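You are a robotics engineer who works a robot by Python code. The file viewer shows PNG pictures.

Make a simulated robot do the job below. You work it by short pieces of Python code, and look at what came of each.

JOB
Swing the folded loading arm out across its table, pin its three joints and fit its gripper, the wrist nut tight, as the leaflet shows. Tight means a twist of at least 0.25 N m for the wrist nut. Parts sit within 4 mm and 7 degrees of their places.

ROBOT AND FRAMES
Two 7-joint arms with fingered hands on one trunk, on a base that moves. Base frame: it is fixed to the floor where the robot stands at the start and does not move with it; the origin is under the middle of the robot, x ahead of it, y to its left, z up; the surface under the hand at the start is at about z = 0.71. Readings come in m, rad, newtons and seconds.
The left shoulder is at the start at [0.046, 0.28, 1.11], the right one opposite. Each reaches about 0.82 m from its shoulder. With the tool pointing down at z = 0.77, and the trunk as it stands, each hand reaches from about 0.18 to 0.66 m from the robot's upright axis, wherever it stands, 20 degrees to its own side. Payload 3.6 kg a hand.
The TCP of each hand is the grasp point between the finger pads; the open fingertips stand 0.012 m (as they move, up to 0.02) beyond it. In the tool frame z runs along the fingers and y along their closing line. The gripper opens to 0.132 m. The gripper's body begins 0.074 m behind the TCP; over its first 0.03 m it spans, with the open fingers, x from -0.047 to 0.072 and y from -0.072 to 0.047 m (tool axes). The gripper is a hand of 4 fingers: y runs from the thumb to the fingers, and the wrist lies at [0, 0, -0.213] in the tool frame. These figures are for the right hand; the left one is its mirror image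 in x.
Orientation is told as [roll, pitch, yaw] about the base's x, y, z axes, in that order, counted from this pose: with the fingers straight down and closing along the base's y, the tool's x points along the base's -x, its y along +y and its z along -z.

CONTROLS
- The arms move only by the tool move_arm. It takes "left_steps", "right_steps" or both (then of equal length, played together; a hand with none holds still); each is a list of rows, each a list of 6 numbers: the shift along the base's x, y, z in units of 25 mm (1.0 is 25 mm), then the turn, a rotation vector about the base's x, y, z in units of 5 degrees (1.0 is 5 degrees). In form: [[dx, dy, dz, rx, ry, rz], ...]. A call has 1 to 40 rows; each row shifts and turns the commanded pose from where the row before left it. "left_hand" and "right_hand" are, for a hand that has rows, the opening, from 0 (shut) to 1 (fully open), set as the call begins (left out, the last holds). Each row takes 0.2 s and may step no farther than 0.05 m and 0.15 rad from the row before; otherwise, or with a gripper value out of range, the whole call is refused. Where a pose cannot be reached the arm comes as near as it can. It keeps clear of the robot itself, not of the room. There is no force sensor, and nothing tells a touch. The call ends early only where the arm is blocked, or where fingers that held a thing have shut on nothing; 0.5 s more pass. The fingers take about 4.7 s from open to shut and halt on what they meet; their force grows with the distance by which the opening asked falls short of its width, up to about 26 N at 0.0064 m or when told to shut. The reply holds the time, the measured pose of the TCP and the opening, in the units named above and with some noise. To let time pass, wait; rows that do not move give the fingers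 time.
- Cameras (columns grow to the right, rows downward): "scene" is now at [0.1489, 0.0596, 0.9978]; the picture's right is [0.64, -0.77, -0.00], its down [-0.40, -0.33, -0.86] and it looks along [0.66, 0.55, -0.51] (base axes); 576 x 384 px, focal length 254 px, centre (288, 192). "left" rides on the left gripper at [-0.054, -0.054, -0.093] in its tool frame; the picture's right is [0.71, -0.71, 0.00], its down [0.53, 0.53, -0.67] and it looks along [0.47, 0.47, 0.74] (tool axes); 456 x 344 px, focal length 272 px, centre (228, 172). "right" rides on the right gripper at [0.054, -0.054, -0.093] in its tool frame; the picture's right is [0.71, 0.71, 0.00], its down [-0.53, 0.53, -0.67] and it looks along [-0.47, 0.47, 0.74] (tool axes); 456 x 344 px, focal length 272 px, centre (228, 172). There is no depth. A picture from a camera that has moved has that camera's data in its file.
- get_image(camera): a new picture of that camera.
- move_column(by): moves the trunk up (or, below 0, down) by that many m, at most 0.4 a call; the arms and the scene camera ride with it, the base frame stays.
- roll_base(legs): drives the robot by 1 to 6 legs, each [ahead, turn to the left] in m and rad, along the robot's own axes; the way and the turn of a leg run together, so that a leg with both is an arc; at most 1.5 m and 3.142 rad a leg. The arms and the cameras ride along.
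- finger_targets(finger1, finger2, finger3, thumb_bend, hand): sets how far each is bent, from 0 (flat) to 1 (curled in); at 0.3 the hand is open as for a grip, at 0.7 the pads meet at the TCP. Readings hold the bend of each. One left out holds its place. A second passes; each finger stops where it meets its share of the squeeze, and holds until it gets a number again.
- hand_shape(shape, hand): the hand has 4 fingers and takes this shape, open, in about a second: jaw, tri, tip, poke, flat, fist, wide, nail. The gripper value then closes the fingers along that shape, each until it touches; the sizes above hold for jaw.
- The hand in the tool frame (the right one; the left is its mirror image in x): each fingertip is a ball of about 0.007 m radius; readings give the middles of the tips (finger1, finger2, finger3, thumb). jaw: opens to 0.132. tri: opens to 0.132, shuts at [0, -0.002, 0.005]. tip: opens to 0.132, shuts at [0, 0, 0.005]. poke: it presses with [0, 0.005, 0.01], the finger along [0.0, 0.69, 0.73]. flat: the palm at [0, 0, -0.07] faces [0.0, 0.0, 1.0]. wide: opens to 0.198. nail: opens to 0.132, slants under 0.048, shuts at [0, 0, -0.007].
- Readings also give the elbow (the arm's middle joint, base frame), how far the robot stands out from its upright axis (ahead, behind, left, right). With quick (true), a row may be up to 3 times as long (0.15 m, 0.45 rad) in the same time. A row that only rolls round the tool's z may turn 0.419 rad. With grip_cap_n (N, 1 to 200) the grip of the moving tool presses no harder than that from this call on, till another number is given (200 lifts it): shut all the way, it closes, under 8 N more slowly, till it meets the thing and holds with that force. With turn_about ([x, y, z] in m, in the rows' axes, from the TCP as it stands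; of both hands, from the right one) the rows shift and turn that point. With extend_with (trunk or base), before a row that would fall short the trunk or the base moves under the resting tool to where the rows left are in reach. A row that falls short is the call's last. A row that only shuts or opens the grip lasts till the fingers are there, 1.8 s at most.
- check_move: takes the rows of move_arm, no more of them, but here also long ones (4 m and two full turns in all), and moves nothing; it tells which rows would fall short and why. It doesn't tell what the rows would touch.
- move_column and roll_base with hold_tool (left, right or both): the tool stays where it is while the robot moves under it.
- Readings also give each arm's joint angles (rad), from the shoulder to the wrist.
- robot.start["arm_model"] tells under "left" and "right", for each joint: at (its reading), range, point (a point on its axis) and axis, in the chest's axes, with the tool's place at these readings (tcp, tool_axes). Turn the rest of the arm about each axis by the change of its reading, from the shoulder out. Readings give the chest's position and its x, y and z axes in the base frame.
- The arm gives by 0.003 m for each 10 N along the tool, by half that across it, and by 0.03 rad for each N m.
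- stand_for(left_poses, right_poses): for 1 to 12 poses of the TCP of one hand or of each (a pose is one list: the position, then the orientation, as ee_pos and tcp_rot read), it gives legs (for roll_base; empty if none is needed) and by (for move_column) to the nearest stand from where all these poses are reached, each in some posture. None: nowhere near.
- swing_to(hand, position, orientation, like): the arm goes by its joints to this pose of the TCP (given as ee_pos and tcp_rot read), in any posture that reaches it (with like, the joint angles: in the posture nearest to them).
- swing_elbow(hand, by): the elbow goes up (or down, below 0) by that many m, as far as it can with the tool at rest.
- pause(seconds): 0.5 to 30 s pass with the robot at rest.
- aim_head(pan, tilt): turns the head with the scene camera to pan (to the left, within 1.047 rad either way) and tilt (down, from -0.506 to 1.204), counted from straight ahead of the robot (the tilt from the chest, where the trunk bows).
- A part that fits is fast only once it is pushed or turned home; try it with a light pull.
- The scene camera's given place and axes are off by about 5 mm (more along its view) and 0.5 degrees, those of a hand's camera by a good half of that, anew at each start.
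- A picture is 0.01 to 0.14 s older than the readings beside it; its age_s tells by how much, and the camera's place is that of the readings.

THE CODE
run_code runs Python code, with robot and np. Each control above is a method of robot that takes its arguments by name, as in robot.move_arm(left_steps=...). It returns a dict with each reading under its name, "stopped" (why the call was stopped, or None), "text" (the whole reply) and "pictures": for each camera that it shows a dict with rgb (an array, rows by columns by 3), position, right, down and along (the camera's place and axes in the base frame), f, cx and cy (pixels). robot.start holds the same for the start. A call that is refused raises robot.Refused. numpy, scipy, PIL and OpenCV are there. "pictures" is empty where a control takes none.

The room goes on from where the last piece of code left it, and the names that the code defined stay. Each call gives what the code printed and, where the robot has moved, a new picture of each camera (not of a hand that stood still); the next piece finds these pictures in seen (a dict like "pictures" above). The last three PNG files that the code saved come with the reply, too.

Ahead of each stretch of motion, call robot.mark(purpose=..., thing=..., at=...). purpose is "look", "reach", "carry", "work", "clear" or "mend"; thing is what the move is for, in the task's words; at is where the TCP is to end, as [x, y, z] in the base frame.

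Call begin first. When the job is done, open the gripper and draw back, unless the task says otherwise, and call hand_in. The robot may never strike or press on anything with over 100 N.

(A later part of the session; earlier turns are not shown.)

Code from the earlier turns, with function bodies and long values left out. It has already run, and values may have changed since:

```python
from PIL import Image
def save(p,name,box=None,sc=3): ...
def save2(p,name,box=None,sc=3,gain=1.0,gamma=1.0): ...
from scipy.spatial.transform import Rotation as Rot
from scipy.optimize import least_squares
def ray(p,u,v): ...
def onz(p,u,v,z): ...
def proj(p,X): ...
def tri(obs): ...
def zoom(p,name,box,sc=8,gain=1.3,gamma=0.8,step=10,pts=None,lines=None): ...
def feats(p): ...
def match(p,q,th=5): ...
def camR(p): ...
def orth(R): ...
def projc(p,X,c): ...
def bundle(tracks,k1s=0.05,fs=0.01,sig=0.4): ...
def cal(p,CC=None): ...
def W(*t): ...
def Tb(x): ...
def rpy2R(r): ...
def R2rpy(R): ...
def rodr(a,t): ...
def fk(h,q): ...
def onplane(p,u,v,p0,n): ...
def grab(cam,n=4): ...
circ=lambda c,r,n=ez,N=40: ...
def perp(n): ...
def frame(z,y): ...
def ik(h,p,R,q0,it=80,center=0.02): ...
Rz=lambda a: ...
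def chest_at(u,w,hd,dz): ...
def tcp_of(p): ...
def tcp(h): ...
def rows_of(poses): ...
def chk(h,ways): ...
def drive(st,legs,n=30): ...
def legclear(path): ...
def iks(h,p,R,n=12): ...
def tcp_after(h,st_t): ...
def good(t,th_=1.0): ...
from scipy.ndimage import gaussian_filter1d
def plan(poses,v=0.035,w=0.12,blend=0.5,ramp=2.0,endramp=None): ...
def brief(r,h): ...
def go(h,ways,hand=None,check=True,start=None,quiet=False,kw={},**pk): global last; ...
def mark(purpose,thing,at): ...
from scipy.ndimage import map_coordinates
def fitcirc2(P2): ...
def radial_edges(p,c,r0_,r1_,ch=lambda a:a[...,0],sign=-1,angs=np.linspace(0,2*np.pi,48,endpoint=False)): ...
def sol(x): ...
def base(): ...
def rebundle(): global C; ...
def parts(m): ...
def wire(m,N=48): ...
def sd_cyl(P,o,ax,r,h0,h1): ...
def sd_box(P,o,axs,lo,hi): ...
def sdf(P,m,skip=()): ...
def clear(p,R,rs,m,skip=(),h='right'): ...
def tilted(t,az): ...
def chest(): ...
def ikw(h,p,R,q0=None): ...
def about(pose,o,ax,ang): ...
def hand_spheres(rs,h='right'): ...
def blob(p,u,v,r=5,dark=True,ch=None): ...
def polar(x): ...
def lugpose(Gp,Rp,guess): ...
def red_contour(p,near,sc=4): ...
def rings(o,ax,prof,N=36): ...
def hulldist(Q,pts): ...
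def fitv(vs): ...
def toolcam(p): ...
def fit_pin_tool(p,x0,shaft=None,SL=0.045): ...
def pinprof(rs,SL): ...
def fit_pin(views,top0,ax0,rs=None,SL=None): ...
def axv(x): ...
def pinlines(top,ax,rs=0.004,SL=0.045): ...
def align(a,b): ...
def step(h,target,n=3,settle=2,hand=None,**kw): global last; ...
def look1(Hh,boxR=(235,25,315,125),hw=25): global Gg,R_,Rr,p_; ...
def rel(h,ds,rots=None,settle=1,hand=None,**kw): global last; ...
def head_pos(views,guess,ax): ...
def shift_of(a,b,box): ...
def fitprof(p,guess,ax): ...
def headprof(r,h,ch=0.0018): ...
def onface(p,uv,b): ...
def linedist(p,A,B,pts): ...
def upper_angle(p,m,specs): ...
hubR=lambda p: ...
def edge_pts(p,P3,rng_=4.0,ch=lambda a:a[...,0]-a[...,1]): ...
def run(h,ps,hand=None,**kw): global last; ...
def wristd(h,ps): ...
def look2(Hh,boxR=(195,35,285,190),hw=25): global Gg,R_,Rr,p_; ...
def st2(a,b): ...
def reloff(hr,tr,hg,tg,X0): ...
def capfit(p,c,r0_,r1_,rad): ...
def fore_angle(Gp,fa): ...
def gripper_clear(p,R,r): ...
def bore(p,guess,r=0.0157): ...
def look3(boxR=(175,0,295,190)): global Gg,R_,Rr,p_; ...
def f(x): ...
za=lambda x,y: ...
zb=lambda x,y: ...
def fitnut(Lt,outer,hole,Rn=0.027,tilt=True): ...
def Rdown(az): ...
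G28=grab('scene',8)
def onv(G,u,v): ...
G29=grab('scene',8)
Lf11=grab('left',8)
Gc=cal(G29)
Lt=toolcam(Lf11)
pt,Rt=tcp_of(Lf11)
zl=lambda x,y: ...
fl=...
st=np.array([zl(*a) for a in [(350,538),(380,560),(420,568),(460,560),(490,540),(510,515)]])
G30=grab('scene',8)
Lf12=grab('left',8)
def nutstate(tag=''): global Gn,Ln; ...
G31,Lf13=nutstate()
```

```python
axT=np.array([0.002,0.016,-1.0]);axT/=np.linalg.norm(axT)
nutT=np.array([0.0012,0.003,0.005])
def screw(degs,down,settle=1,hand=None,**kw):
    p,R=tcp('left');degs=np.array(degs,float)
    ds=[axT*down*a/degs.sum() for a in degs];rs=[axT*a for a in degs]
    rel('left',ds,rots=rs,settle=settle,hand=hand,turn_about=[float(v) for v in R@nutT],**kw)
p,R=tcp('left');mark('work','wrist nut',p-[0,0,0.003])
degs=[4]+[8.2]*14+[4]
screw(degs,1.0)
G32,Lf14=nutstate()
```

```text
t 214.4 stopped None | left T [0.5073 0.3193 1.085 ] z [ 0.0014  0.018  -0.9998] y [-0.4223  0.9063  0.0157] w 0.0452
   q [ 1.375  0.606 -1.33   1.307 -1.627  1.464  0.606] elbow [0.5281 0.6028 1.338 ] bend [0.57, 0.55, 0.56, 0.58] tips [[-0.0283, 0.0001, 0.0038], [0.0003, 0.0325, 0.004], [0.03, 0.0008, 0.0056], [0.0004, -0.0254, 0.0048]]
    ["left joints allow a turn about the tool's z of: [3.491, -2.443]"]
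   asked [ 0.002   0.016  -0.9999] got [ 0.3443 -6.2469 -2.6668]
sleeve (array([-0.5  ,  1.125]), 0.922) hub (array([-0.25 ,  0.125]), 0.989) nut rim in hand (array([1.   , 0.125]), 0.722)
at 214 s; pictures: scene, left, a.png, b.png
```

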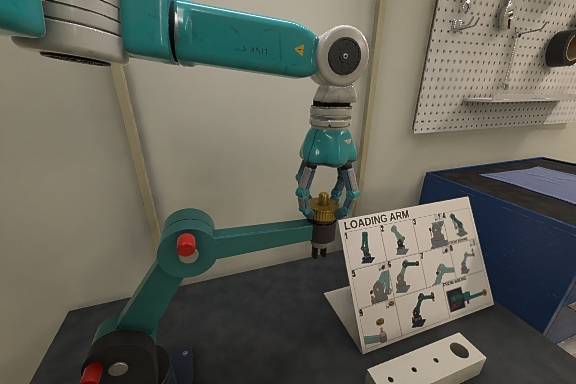

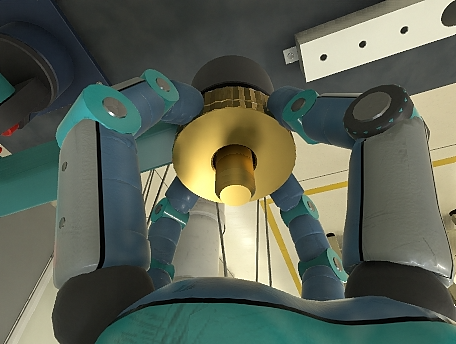

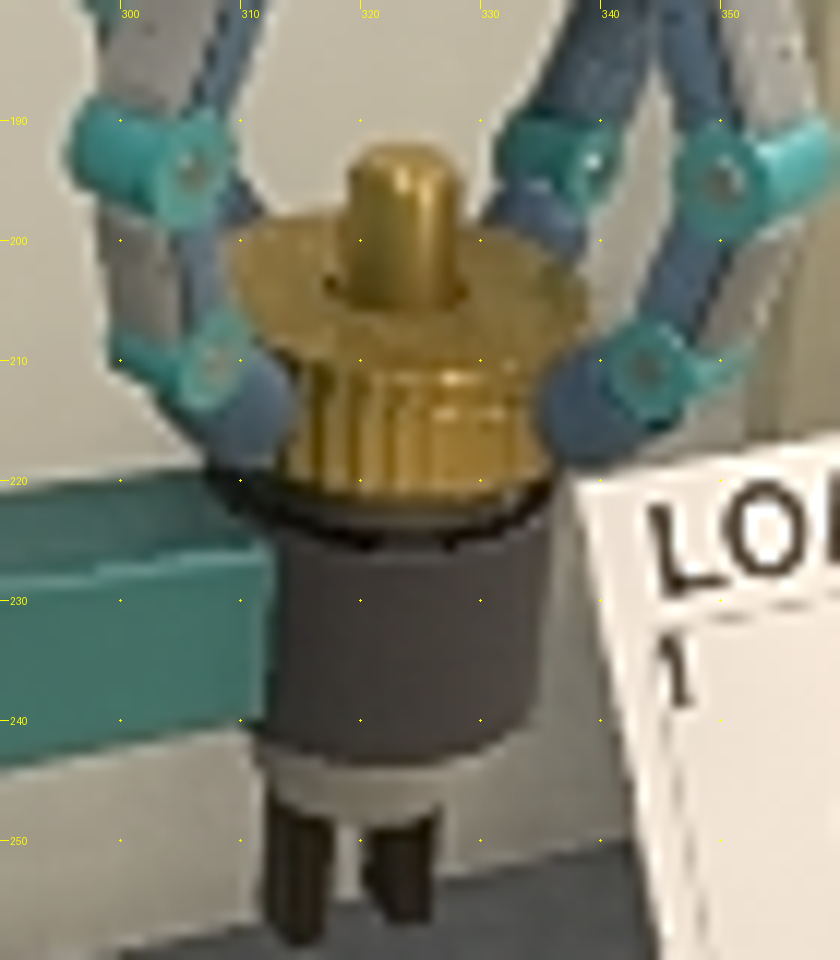

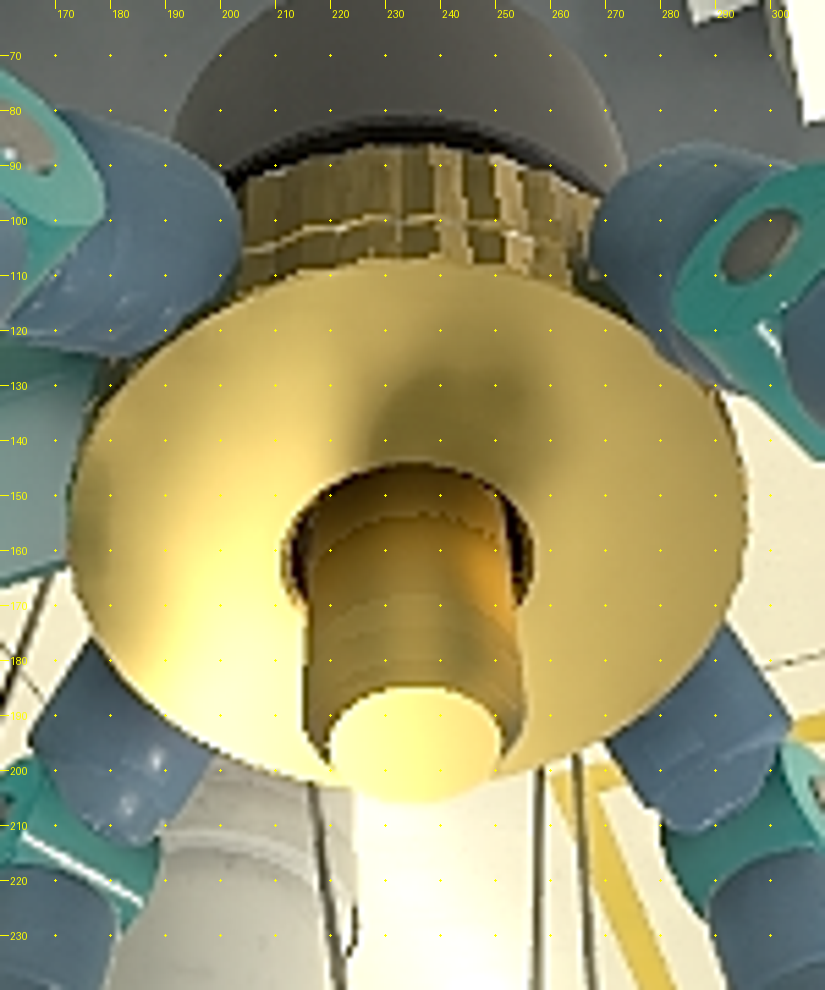

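```python
degs=[4]+[8.2]*21+[4]
screw(degs,0.8)
G33,Lf15=nutstate()
```

```text
t 219.7 stopped None | left T [0.5028 0.326  1.0836] z [ 0.0011  0.0212 -0.9998] y [ 0.4183 -0.9081 -0.0188] w 0.0453
   q [ 1.395  0.623 -1.374  1.344 -1.602  1.436 -2.515] elbow [0.5311 0.6038 1.3452] bend [0.57, 0.55, 0.56, 0.58] tips [[-0.0291, 0.0002, 0.0046], [-0.0005, 0.0321, 0.0044], [0.0302, -0.001, 0.0052], [0.0004, -0.0254, 0.0048]]
    ["left joints allow a turn about the tool's z of: [0.349, -5.411]"]
   asked [ 0.0016  0.0128 -0.7999] got [-4.5475  6.6602 -1.35  ]
sleeve (array([-0.75 ,  1.625]), 0.914) hub (array([-0.25 ,  0.125]), 0.987) nut rim in hand (array([-1.,  0.]), 0.413)
at 220 s; pictures: scene, left, a.png, b.png
```

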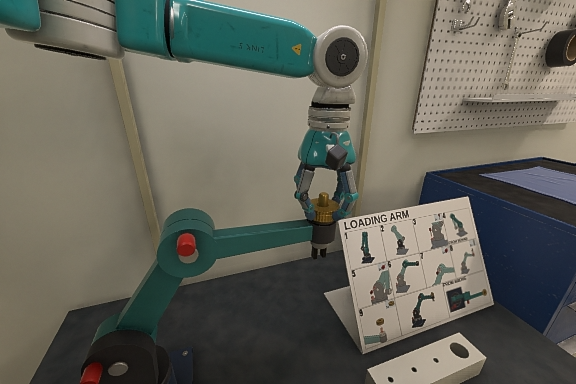

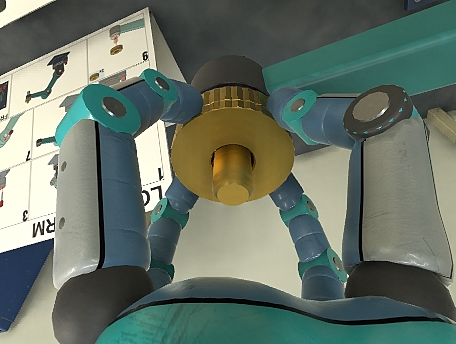

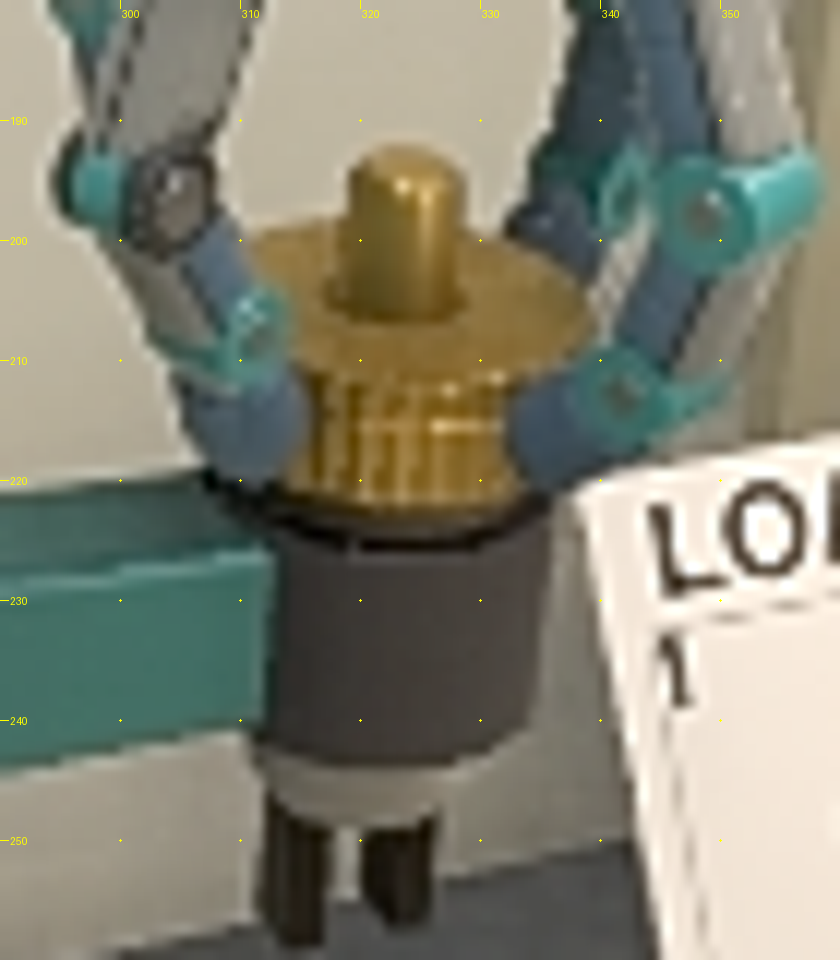

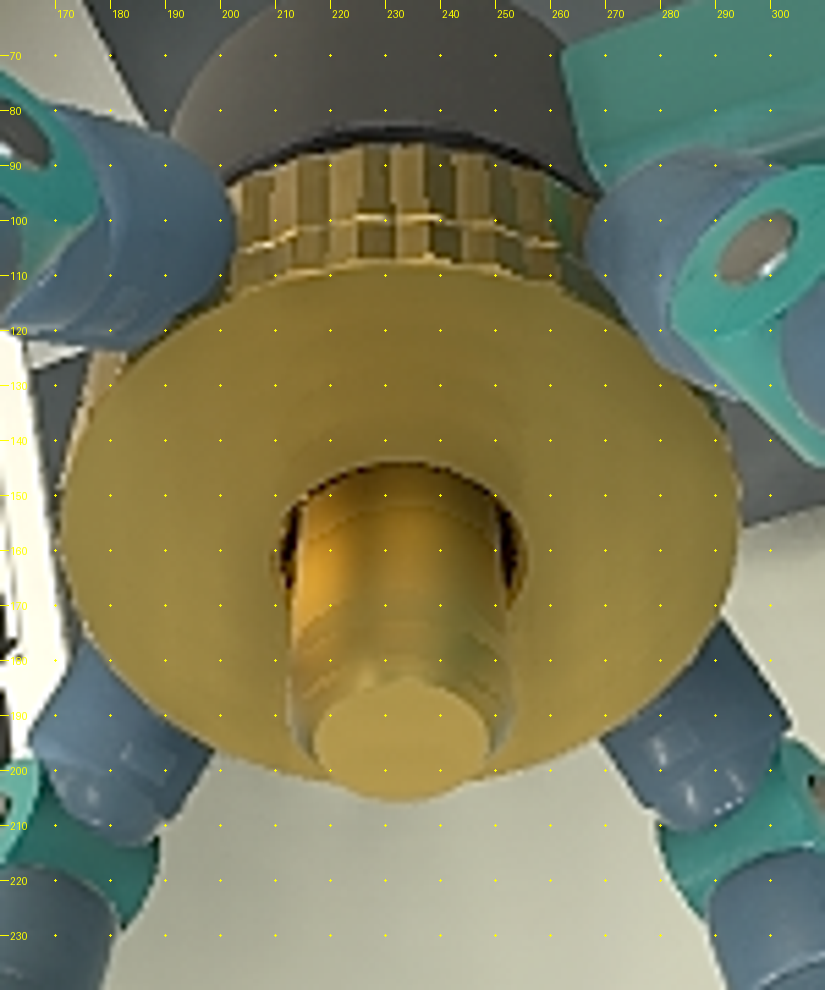

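```python
p,R=tcp('left');Rb=R.copy();mark('reach','wrist nut',p)
last=robot.move_arm(left_steps=[[0.0]*6],left_hand=0.55);brief(last,'left')
def roll(degs,settle=0,**kw):
    global last
    Rm=Rot.from_matrix([tcp('left')[1] for i in range(3)]).mean().as_matrix()
    rows=[[0.,0.,0.]+[float(v) for v in Rm[:,2]*a/5] for a in degs]+[[0.0]*6]*settle
    last=robot.move_arm(left_steps=rows,**kw);brief(last,'left')
if last['left_gripper_width']>0.068:
    roll([-10,-20]+[-22]*11+[-20,-10])
G34,Lf16=nutstate()
```

```text
t 220.9 stopped None | left T [0.504  0.3284 1.0829] z [ 0.0011  0.0189 -0.9998] y [ 0.4228 -0.9061 -0.0167] w 0.0725
   q [ 1.393  0.628 -1.374  1.349 -1.602  1.435 -2.508] elbow [0.5289 0.611  1.3428] bend [0.48, 0.47, 0.49, 0.48] tips [[-0.0428, -0.0005, 0.0045], [0.0, 0.044, 0.0051], [0.0416, 0.0004, 0.0052], [0.0003, -0.042, 0.0054]]
    ["left joints allow a turn about the tool's z of: [0.349, -5.411]"]
t 224.4 stopped None | left T [0.5038 0.328  1.0839] z [-0.005   0.0189 -0.9998] y [-0.5398 -0.8417 -0.0132] w 0.0725
   q [ 1.34   0.62  -1.283  1.351 -1.662  1.491  2.763] elbow [0.5292 0.6129 1.3275] bend [0.48, 0.48, 0.49, 0.48] tips [[-0.0428, -0.0005, 0.0045], [0.0005, 0.0427, 0.0044], [0.0416, 0.0004, 0.0052], [0.0003, -0.042, 0.0054]]
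    ["left joints allow a turn about the tool's z of: [5.76, -0.175]"]
sleeve (array([-0.375,  1.75 ]), 0.901) hub (array([0.25 , 0.125]), 0.988) nut rim in hand (array([6.125, 5.75 ]), 0.809)
at 224 s; pictures: scene, left, a.png, b.png
```

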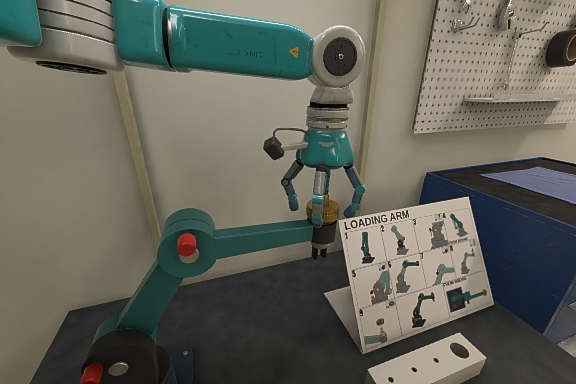

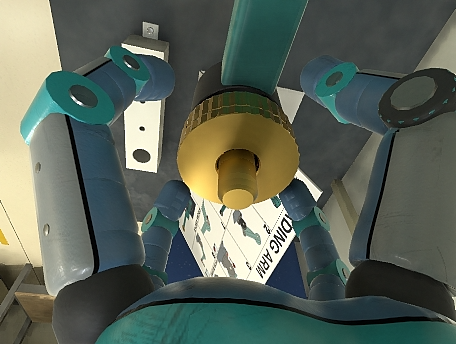

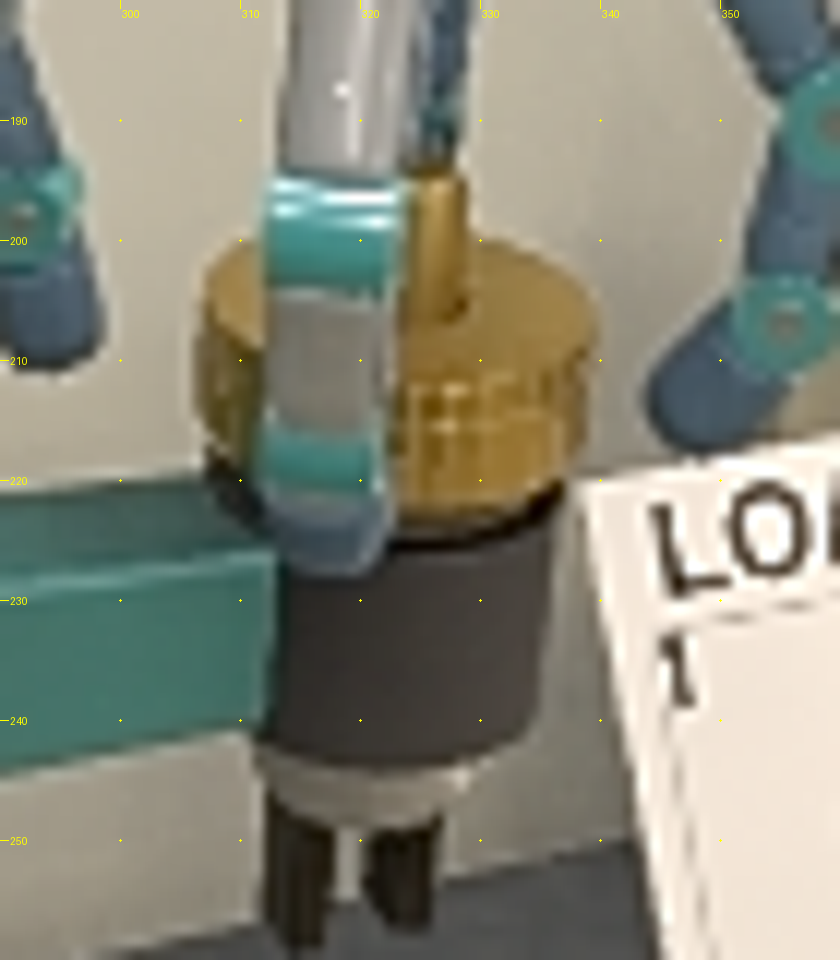

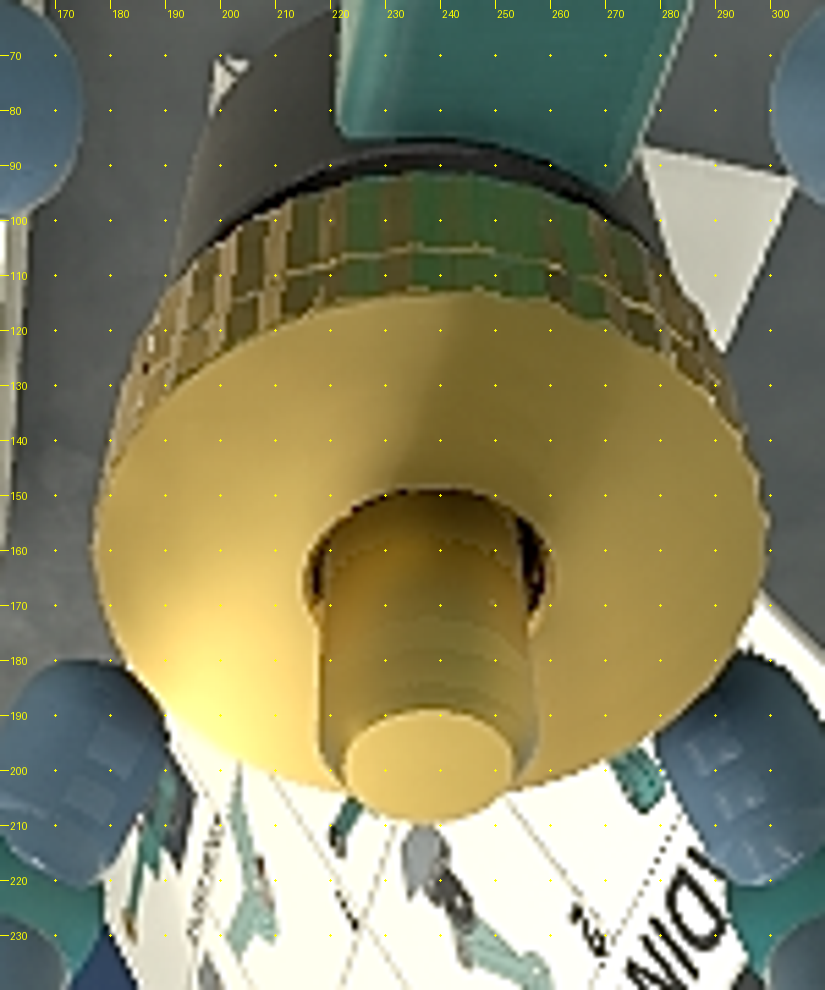

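```python
def ringpts(c,n,r,angs):
    n=np.array(n,float);n/=np.linalg.norm(n);a=np.array([-1,-1,0.]);a-=n*(a@n);a/=np.linalg.norm(a);b=np.cross(n,a)
    return np.array([c+r*(np.cos(t)*a+np.sin(t)*b) for t in np.radians(angs)])
def edgefit(L,Lt,c,n,r,angs,rng=3.0):
    img=L['rgb'].astype(float);out=[]
    P=proj(Lt,ringpts(c,n,r,angs));Q=proj(Lt,ringpts(c,n,r,np.array(angs)+0.5))
    for p_,q_ in zip(P,Q):
        t=(q_-p_)/np.linalg.norm(q_-p_);nn=np.array([-t[1],t[0]]);s=np.arange(-rng-2,rng+2,0.1)
        pr=np.stack([map_coordinates(img[...,k],[p_[1]+s*nn[1]-.5,p_[0]+s*nn[0]-.5],order=3) for k in range(3)],1)
        g=np.linalg.norm(gaussian_filter1d(pr,5,axis=0,order=1),axis=1)*(abs(s)<=rng)*np.exp(-s**2/(2*(rng*1.2)**2))
        out.append(p_+s[np.argmax(g)]*nn)
    return np.array(out)
def nutpose(L,x0):
    Lt=toolcam(L);x=np.array(x0,float)
    for rng in(3,2,1.2):
        n=[x[3],x[4],1]
        o=edgefit(L,Lt,x[:3],n,0.027,np.r_[-30:31:5,65:160:5,205:296:5],rng);h=edgefit(L,Lt,x[:3],n,0.01,np.r_[-100:101:10],rng)
        def res(x):
            c=x[:3];n=np.array([x[3],x[4],1.]);n/=np.linalg.norm(n);out=[]
            for P_,r in((o,0.027),(h,0.01)):
                for u,v in P_:
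                    o_,d=ray(Lt,u,v);X=o_+d*((c-o_)@n)/(d@n);out.append(np.linalg.norm(X-c)-r)
            return np.array(out)*1000
        s=least_squares(res,x,loss='soft_l1',f_scale=0.2);x=s.x
    pt,Rt=tcp_of(L);n=np.array([x[3],x[4],1]);n/=np.linalg.norm(n)
    print('nut tool mm',x[:3]*1000,'tilt tool',np.degrees(x[3:5]),'| T',Tb(pt+Rt@x[:3]),'down-axis deg',np.degrees(Tb(Rt@n)[:2]),'sd',round(np.std(s.fun),2))
    return x,n,Lt
for L,x0,st_ in((Lf11,[.001,.0024,.0005,0,.02],None),(Lf12,[.001,.0024,.0005,0,.02],(235,190.3)),(Lf13,[.001,.0024,.0005,0,.02],(233.4,193.2)),(Lf14,[.001,.0024,.0005,0,.02],(235.4,195.3)),(Lf15,[.0005,.003,.0005,0,.03],(232.9,194.5)),(Lf16,[.004,.003,.001,.04,.05],(237.9,199.1))):
    x,n,Lt=nutpose(L,x0)
    if st_:
        o,d=ray(Lt,*st_);A=np.c_[d,n];s=np.linalg.lstsq(A,x[:3]-o,rcond=None)[0];print('    stem top above nut top',round(s[1]*1000,2),'miss',np.round((o+d*s[0]+n*s[1]-x[:3])*1000,2))
zoom(toolcam(Lf16),'a.png',(160,60,310,240),5.5,gain=1.1,lines=[ringpts(x[:3],n,0.027,np.r_[0:361:5]),ringpts(x[:3],n,0.01,np.r_[0:361:5]),ringpts(x[:3]+n*0.017,n,0.027,np.r_[-70:71:5])])
ims=[]
for G in(G28,G30,G31,G32,G33,G34):
    zoom(G,'t.png',(298,186,346,236),9,step=10);ims.append(Image.open('t.png').copy())
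o=Image.new('RGB',(ims[0].width*3,ims[0].height*2))
for i,m in enumerate(ims):o.paste(m,((i%3)*m.width,(i//3)*m.height))
o.save('b.png')
```

```text
nut tool mm [ 0.529   2.1404 -0.0744] tilt tool [0.0858 0.175 ] | T [0.507  0.3243 1.1205] down-axis deg [0.1134 0.8346] sd 0.2
nut tool mm [ 0.4573  2.0489 -0.2496] tilt tool [0.1755 0.273 ] | T [0.5058 0.3232 1.091 ] down-axis deg [0.2465 0.6653] sd 0.16
    stem top above nut top 16.97 miss [ 0.07 -0.07  0.  ]
nut tool mm [ 0.7555  2.4314 -0.143 ] tilt tool [0.0747 0.1653] | T [0.5063 0.3231 1.0878] down-axis deg [0.2833 0.5448] sd 0.17
    stem top above nut top 18.11 miss [-0.33  0.36 -0.  ]
nut tool mm [ 0.6788  2.0316 -0.2584] tilt tool [0.1817 0.4011] | T [0.5058 0.3208 1.0853] down-axis deg [-0.2539  1.3169] sd 0.13
    stem top above nut top 19.53 miss [-0.01  0.01 -0.  ]
nut tool mm [-0.2854  2.1648 -0.7804] tilt tool [ 0.103  -0.5821] | T [0.5034 0.3239 1.0844] down-axis deg [-0.0851  1.7863] sd 0.24
    stem top above nut top 18.89 miss [ 0.01 -0.01 -0.  ]
nut tool mm [3.7198 2.5617 0.1274] tilt tool [ 0.1459 -0.6164] | T [0.5055 0.3238 1.0837] down-axis deg [0.1713 1.5234] sd 0.21
    stem top above nut top 19.38 miss [-0.35  0.38  0.  ]
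at 224 s; pictures: a.png, t.png, b.png
```

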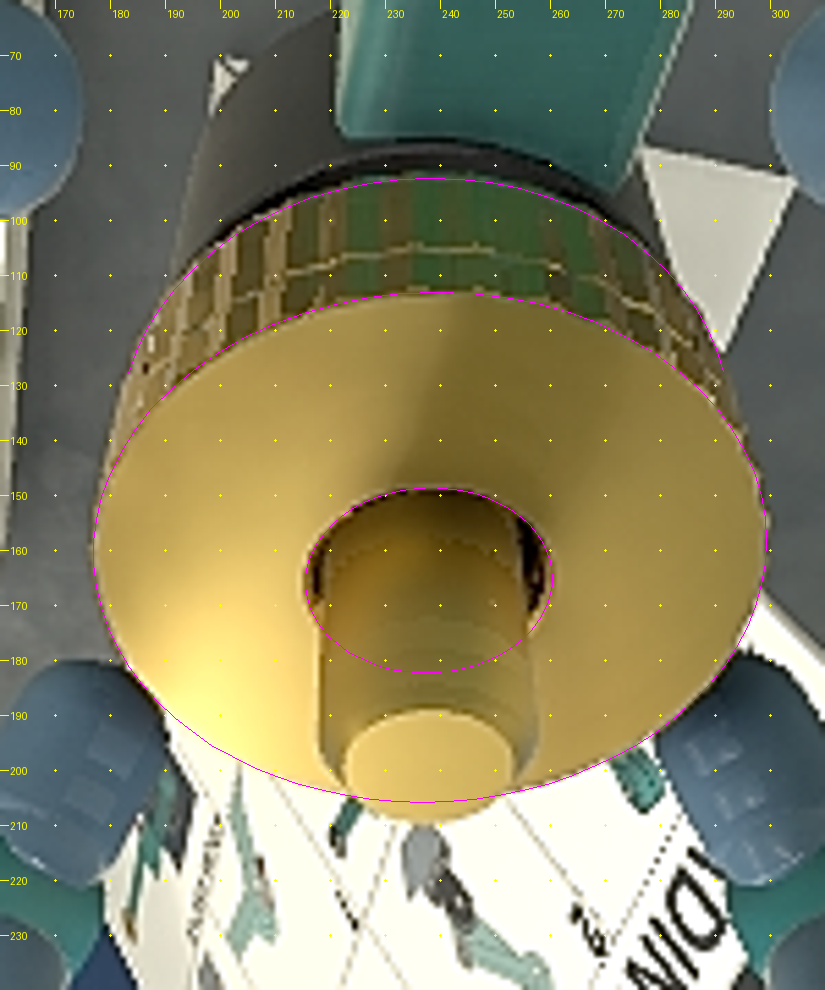

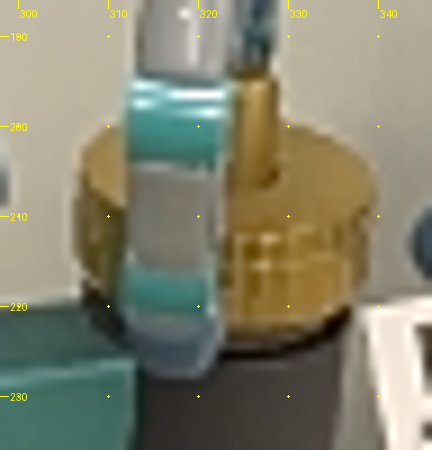

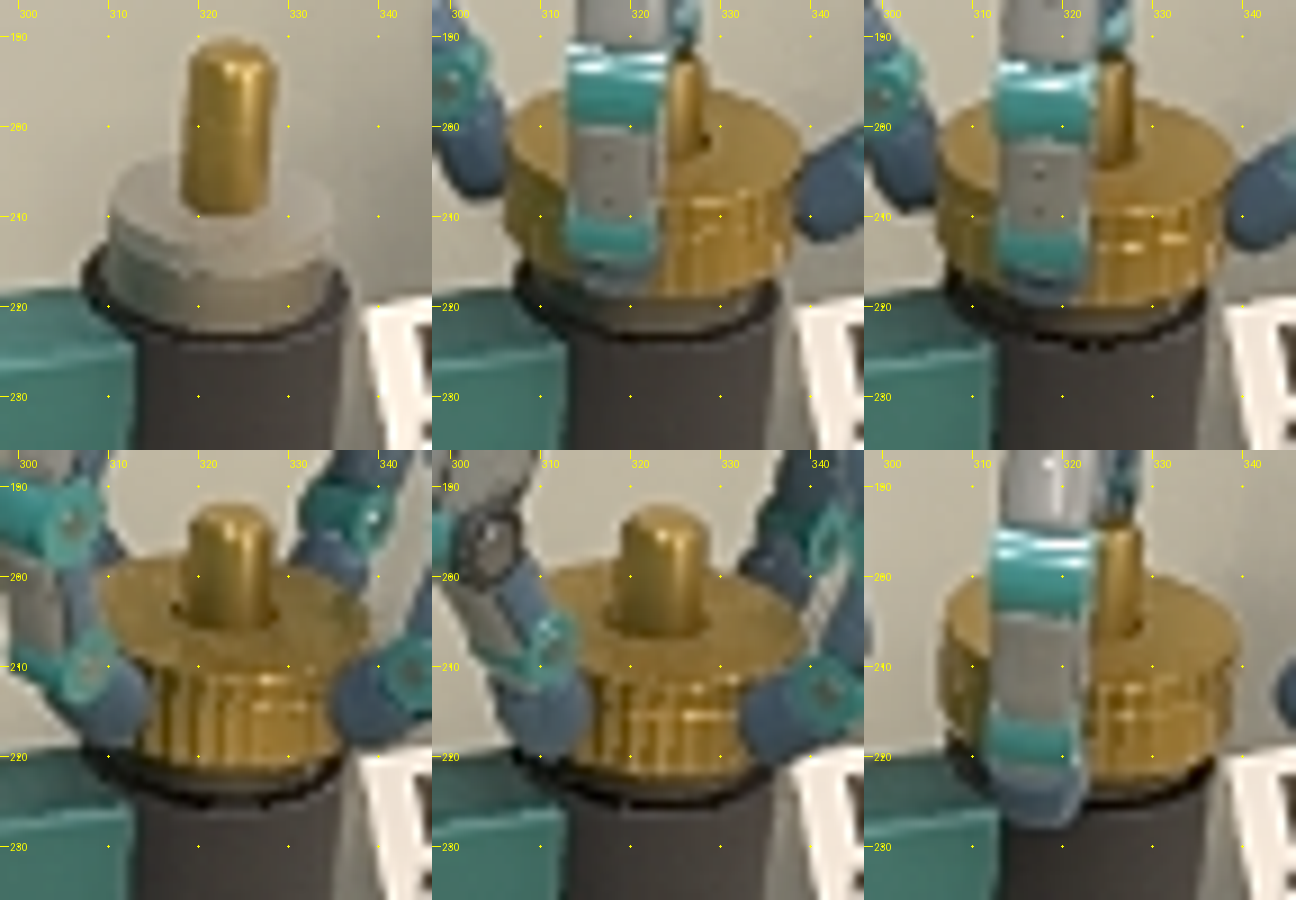

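```python
axT=np.array([0.001,0.022,-1.0]);axT/=np.linalg.norm(axT)
nutT=np.array([0.0007,0.0026,0.005])
p,R=tcp('left');sh=Tb(R@np.array([3.0,0.3,0]))
rel('left',[list(sh)],rots=[[0.15,-0.3,0]],settle=0,hand=0.0)
for i in range(2):
    if last['left_gripper_width']>0.0465:
        last=robot.move_arm(left_steps=[[0.0]*6],left_hand=0.0);brief(last,'left')
G35,Lf17=nutstate();x,n,Lt=nutpose(Lf17,[.0007,.0022,0,0,0])
```

```text
t 225.0 stopped None | left T [0.5061 0.3244 1.085 ] z [ 0.0031  0.0157 -0.9999] y [-0.54   -0.8415 -0.0149] w 0.0602
   q [ 1.344  0.613 -1.285  1.339 -1.667  1.489  2.758] elbow [0.5319 0.6102 1.3311] bend [0.52, 0.52, 0.52, 0.52] tips [[-0.0372, -0.0003, 0.0041], [-0.0004, 0.0371, 0.0055], [0.0369, 0.0002, 0.0043], [0.0005, -0.0364, 0.0048]]
    ["left joints allow a turn about the tool's z of: [5.76, -0.175]"]
   asked [ 2.3635 -1.8713 -0.0471] got [ 2.3577 -3.5586  0.9765]
t 225.7 stopped None | left T [0.5062 0.3244 1.0846] z [ 0.0033  0.0161 -0.9999] y [-0.5403 -0.8413 -0.0153] w 0.0494
   q [ 1.344  0.611 -1.286  1.337 -1.667  1.489  2.756] elbow [0.5319 0.6102 1.3311] bend [0.55, 0.54, 0.54, 0.56] tips [[-0.0302, -0.0009, 0.0056], [0.0005, 0.0346, 0.0059], [0.0333, -0.0002, 0.0048], [0.0002, -0.0299, 0.005]]
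    ["left joints allow a turn about the tool's z of: [5.76, -0.175]"]
t 226.2 stopped None | left T [0.505  0.3247 1.0827] z [ 0.004   0.017  -0.9998] y [-0.5415 -0.8405 -0.0164] w 0.0461
   q [ 1.344  0.611 -1.286  1.337 -1.669  1.489  2.756] elbow [0.5319 0.6102 1.3311] bend [0.57, 0.55, 0.56, 0.57] tips [[-0.0278, -0.0008, 0.005], [0.0001, 0.0314, 0.0041], [0.0311, 0.0, 0.0047], [-0.0005, -0.0269, 0.0053]]
    ["left joints allow a turn about the tool's z of: [5.76, -0.175]"]
sleeve (array([-0.375,  1.875]), 0.897) hub (array([0.25, 0.  ]), 0.988) nut rim in hand (array([ 2.875, -0.75 ]), 0.804)
nut tool mm [ 0.5286  1.3705 -0.2053] tilt tool [-0.2998 -0.2935] | T [0.5047 0.3233 1.0829] down-axis deg [0.1361 1.3823] sd 0.17
at 226 s; pictures: scene, left, a.png, b.png
```

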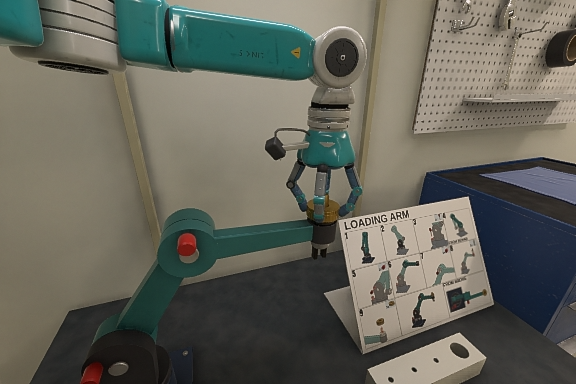

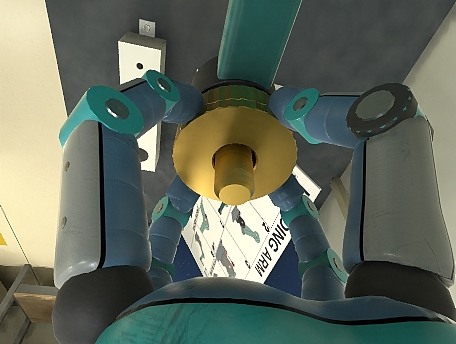

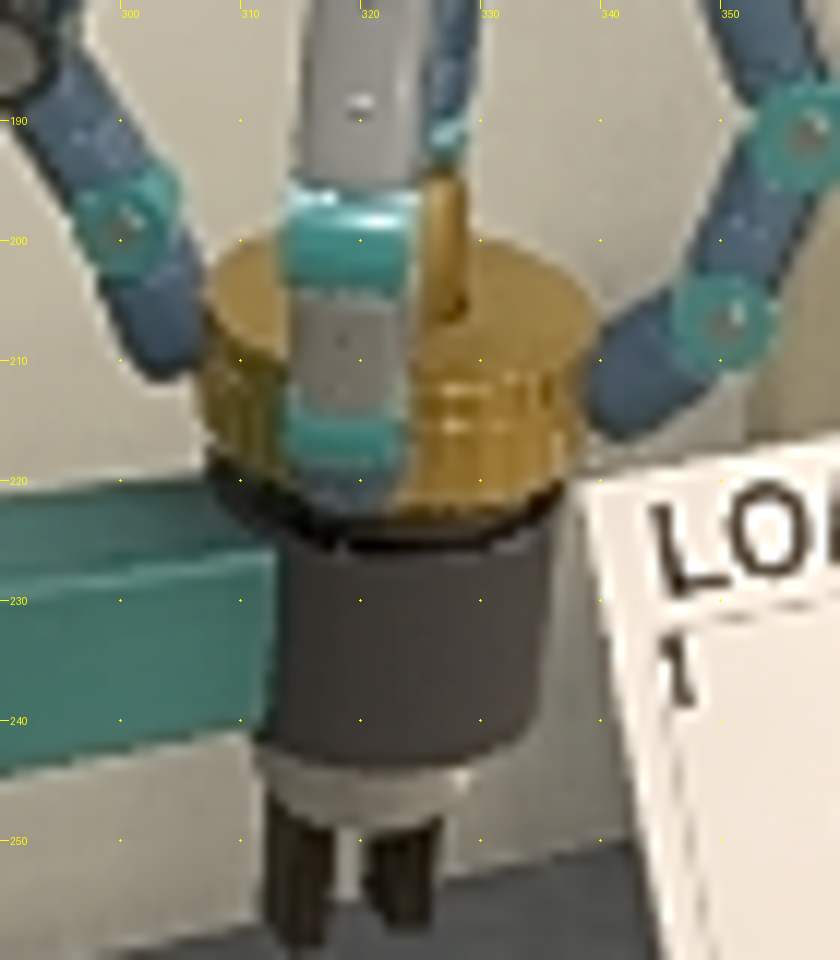

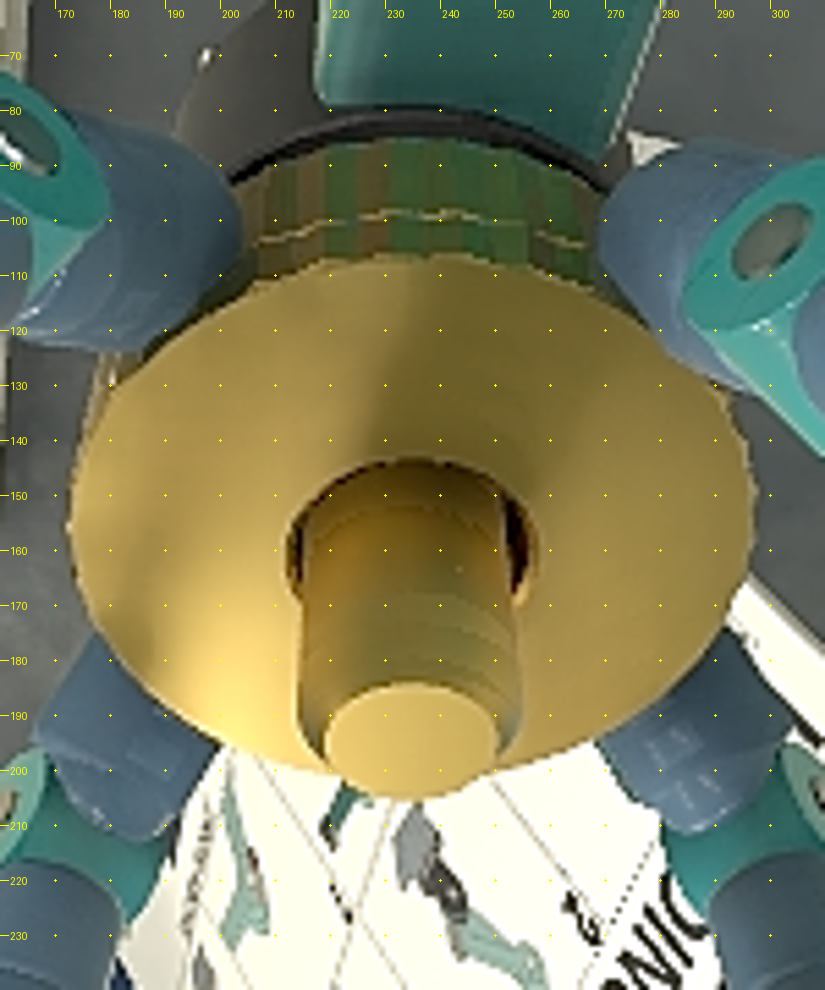

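```python
nutT=np.array([0.0007,0.0022,0.005])
def yawof(R): v=Tb(R[:,1]);return np.degrees(np.arctan2(v[1],v[0]))
def screw2(degs,down):
    y0=yawof(tcp('left')[1]);screw(degs,down);y1=yawof(tcp('left')[1])
    print('   turned',round((y0-y1)%360,2),'asked',round(sum(degs),2))
p,R=tcp('left');mark('work','wrist nut',p)
screw2([4]+[8.2]*18+[4],0.0)
G36,Lf18=nutstate();x,n,Lt=nutpose(Lf18,[.0007,.0022,0,0,0])
```

```text
t 230.9 stopped None | left T [0.5041 0.3208 1.083 ] z [-0.0063  0.028  -0.9996] y [0.1493 0.9884 0.0267] w 0.0461
   q [ 1.381  0.597 -1.339  1.297 -1.616  1.464  0.021] elbow [0.5266 0.6002 1.3358] bend [0.57, 0.55, 0.56, 0.57] tips [[-0.0285, -0.0002, 0.0052], [-0.0002, 0.0309, 0.0039], [0.0299, -0.0001, 0.0049], [-0.0005, -0.0269, 0.0053]]
    ["left joints allow a turn about the tool's z of: [2.967, -2.967]"]
   asked [0. 0. 0.] got [-0.9065 -3.8992  0.256 ]
   turned 155.8 asked 155.6
sleeve (array([-0.25,  2.25]), 0.892) hub (array([-0.125,  0.25 ]), 0.986) nut rim in hand (array([ 1.   , -1.125]), 0.536)
nut tool mm [0.5584 1.3586 0.1677] tilt tool [0.0533 0.3251] | T [0.5037 0.3223 1.0828] down-axis deg [-0.366   1.9315] sd 0.16
at 231 s; pictures: scene, left, a.png, b.png
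```

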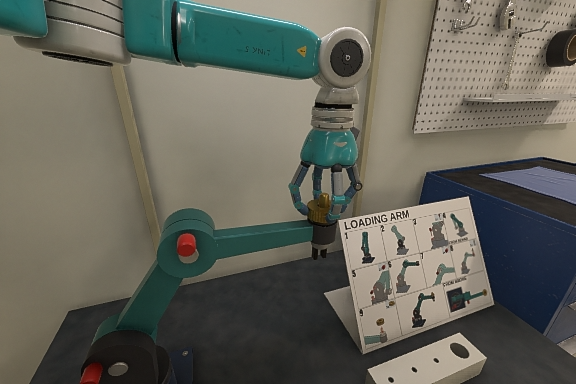

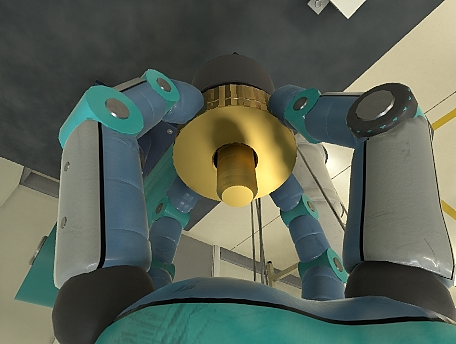

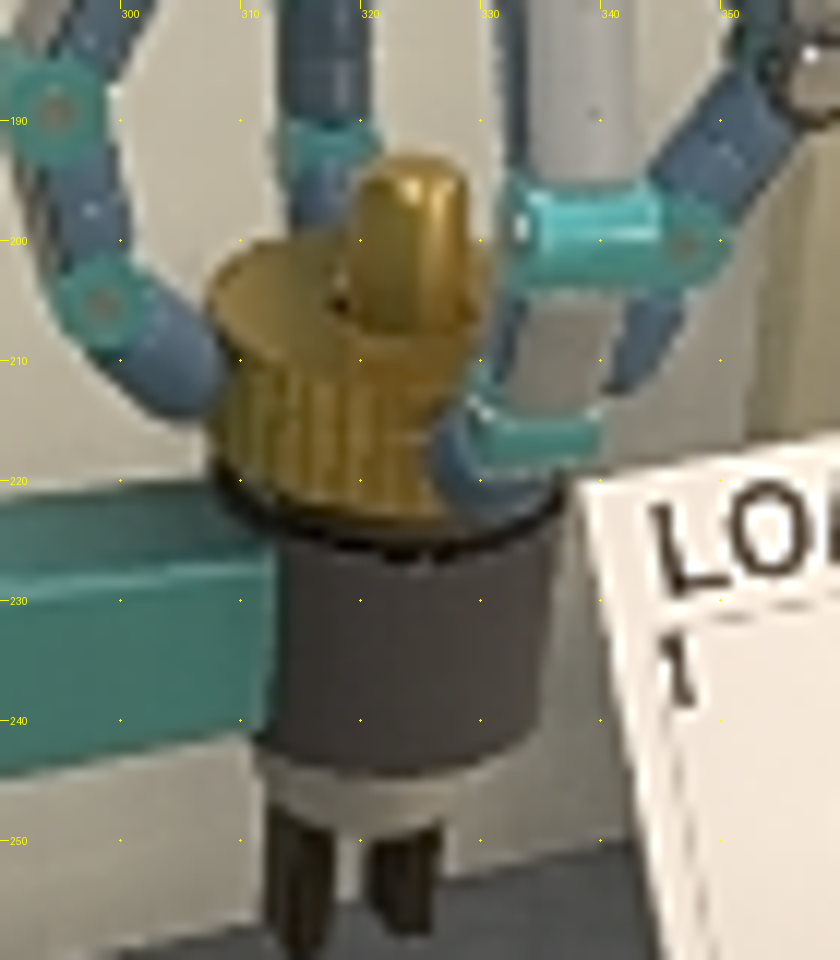

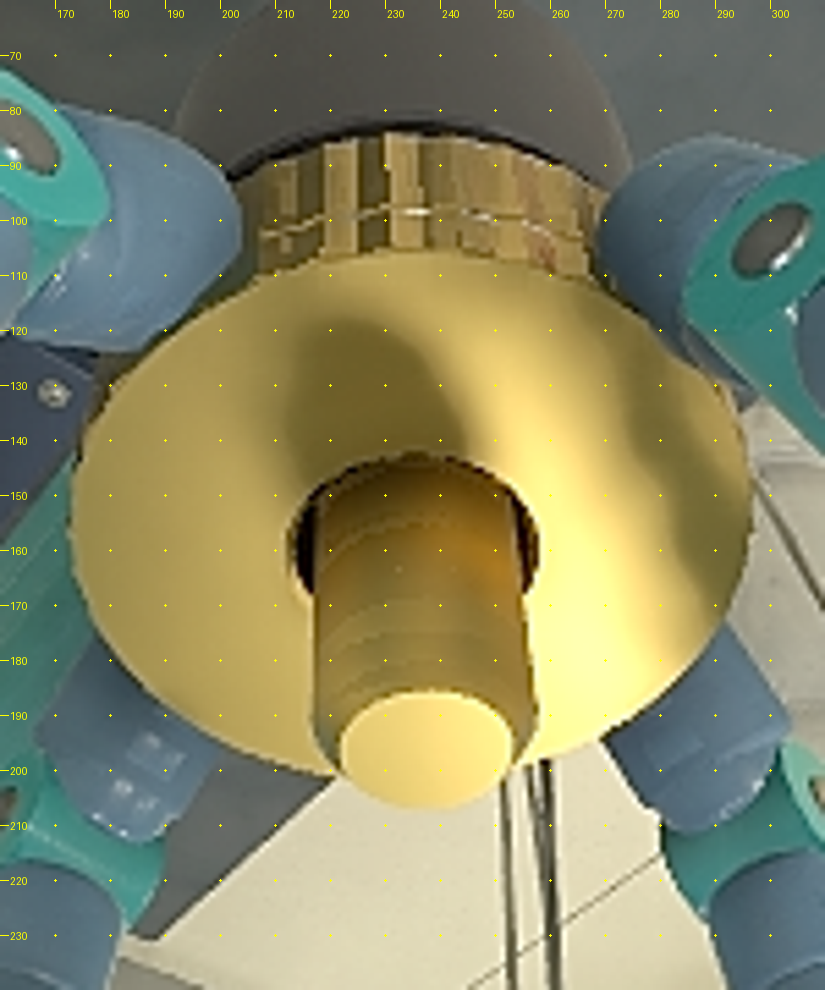

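```python
nutT=np.array([0.0006,0.0018,0.005])
screw2([4]+[8.2]*18+[4],-1.2)
G37,Lf19=nutstate();x,n,Lt=nutpose(Lf19,[.0007,.0016,0,0,0])
```

```text
t 235.6 stopped None | left T [0.5043 0.3234 1.083 ] z [ 0.0052  0.0217 -0.9998] y [ 0.2774 -0.9605 -0.0194] w 0.0463
   q [ 1.396  0.618 -1.374  1.337 -1.606  1.438 -2.665] elbow [0.5284 0.606  1.3423] bend [0.57, 0.55, 0.56, 0.57] tips [[-0.0281, 0.0001, 0.0052], [-0.0002, 0.0309, 0.0039], [0.0311, 0.0004, 0.0057], [-0.0005, -0.0269, 0.0053]]
    ["left joints allow a turn about the tool's z of: [0.175, -5.585]"]
   asked [-0.0012 -0.0264  1.1997] got [0.2269 2.5176 0.0051]
   turned 155.3 asked 155.6
sleeve (array([-0.375,  1.375]), 0.901) hub (array([0., 0.]), 0.989) nut rim in hand (array([ 3.75 , -1.875]), 0.488)
nut tool mm [0.5602 1.2564 0.3203] tilt tool [ 0.4581 -0.3694] | T [0.5052 0.3223 1.0826] down-axis deg [0.633  1.7263] sd 0.15
at 236 s; pictures: scene, left, a.png, b.png
```

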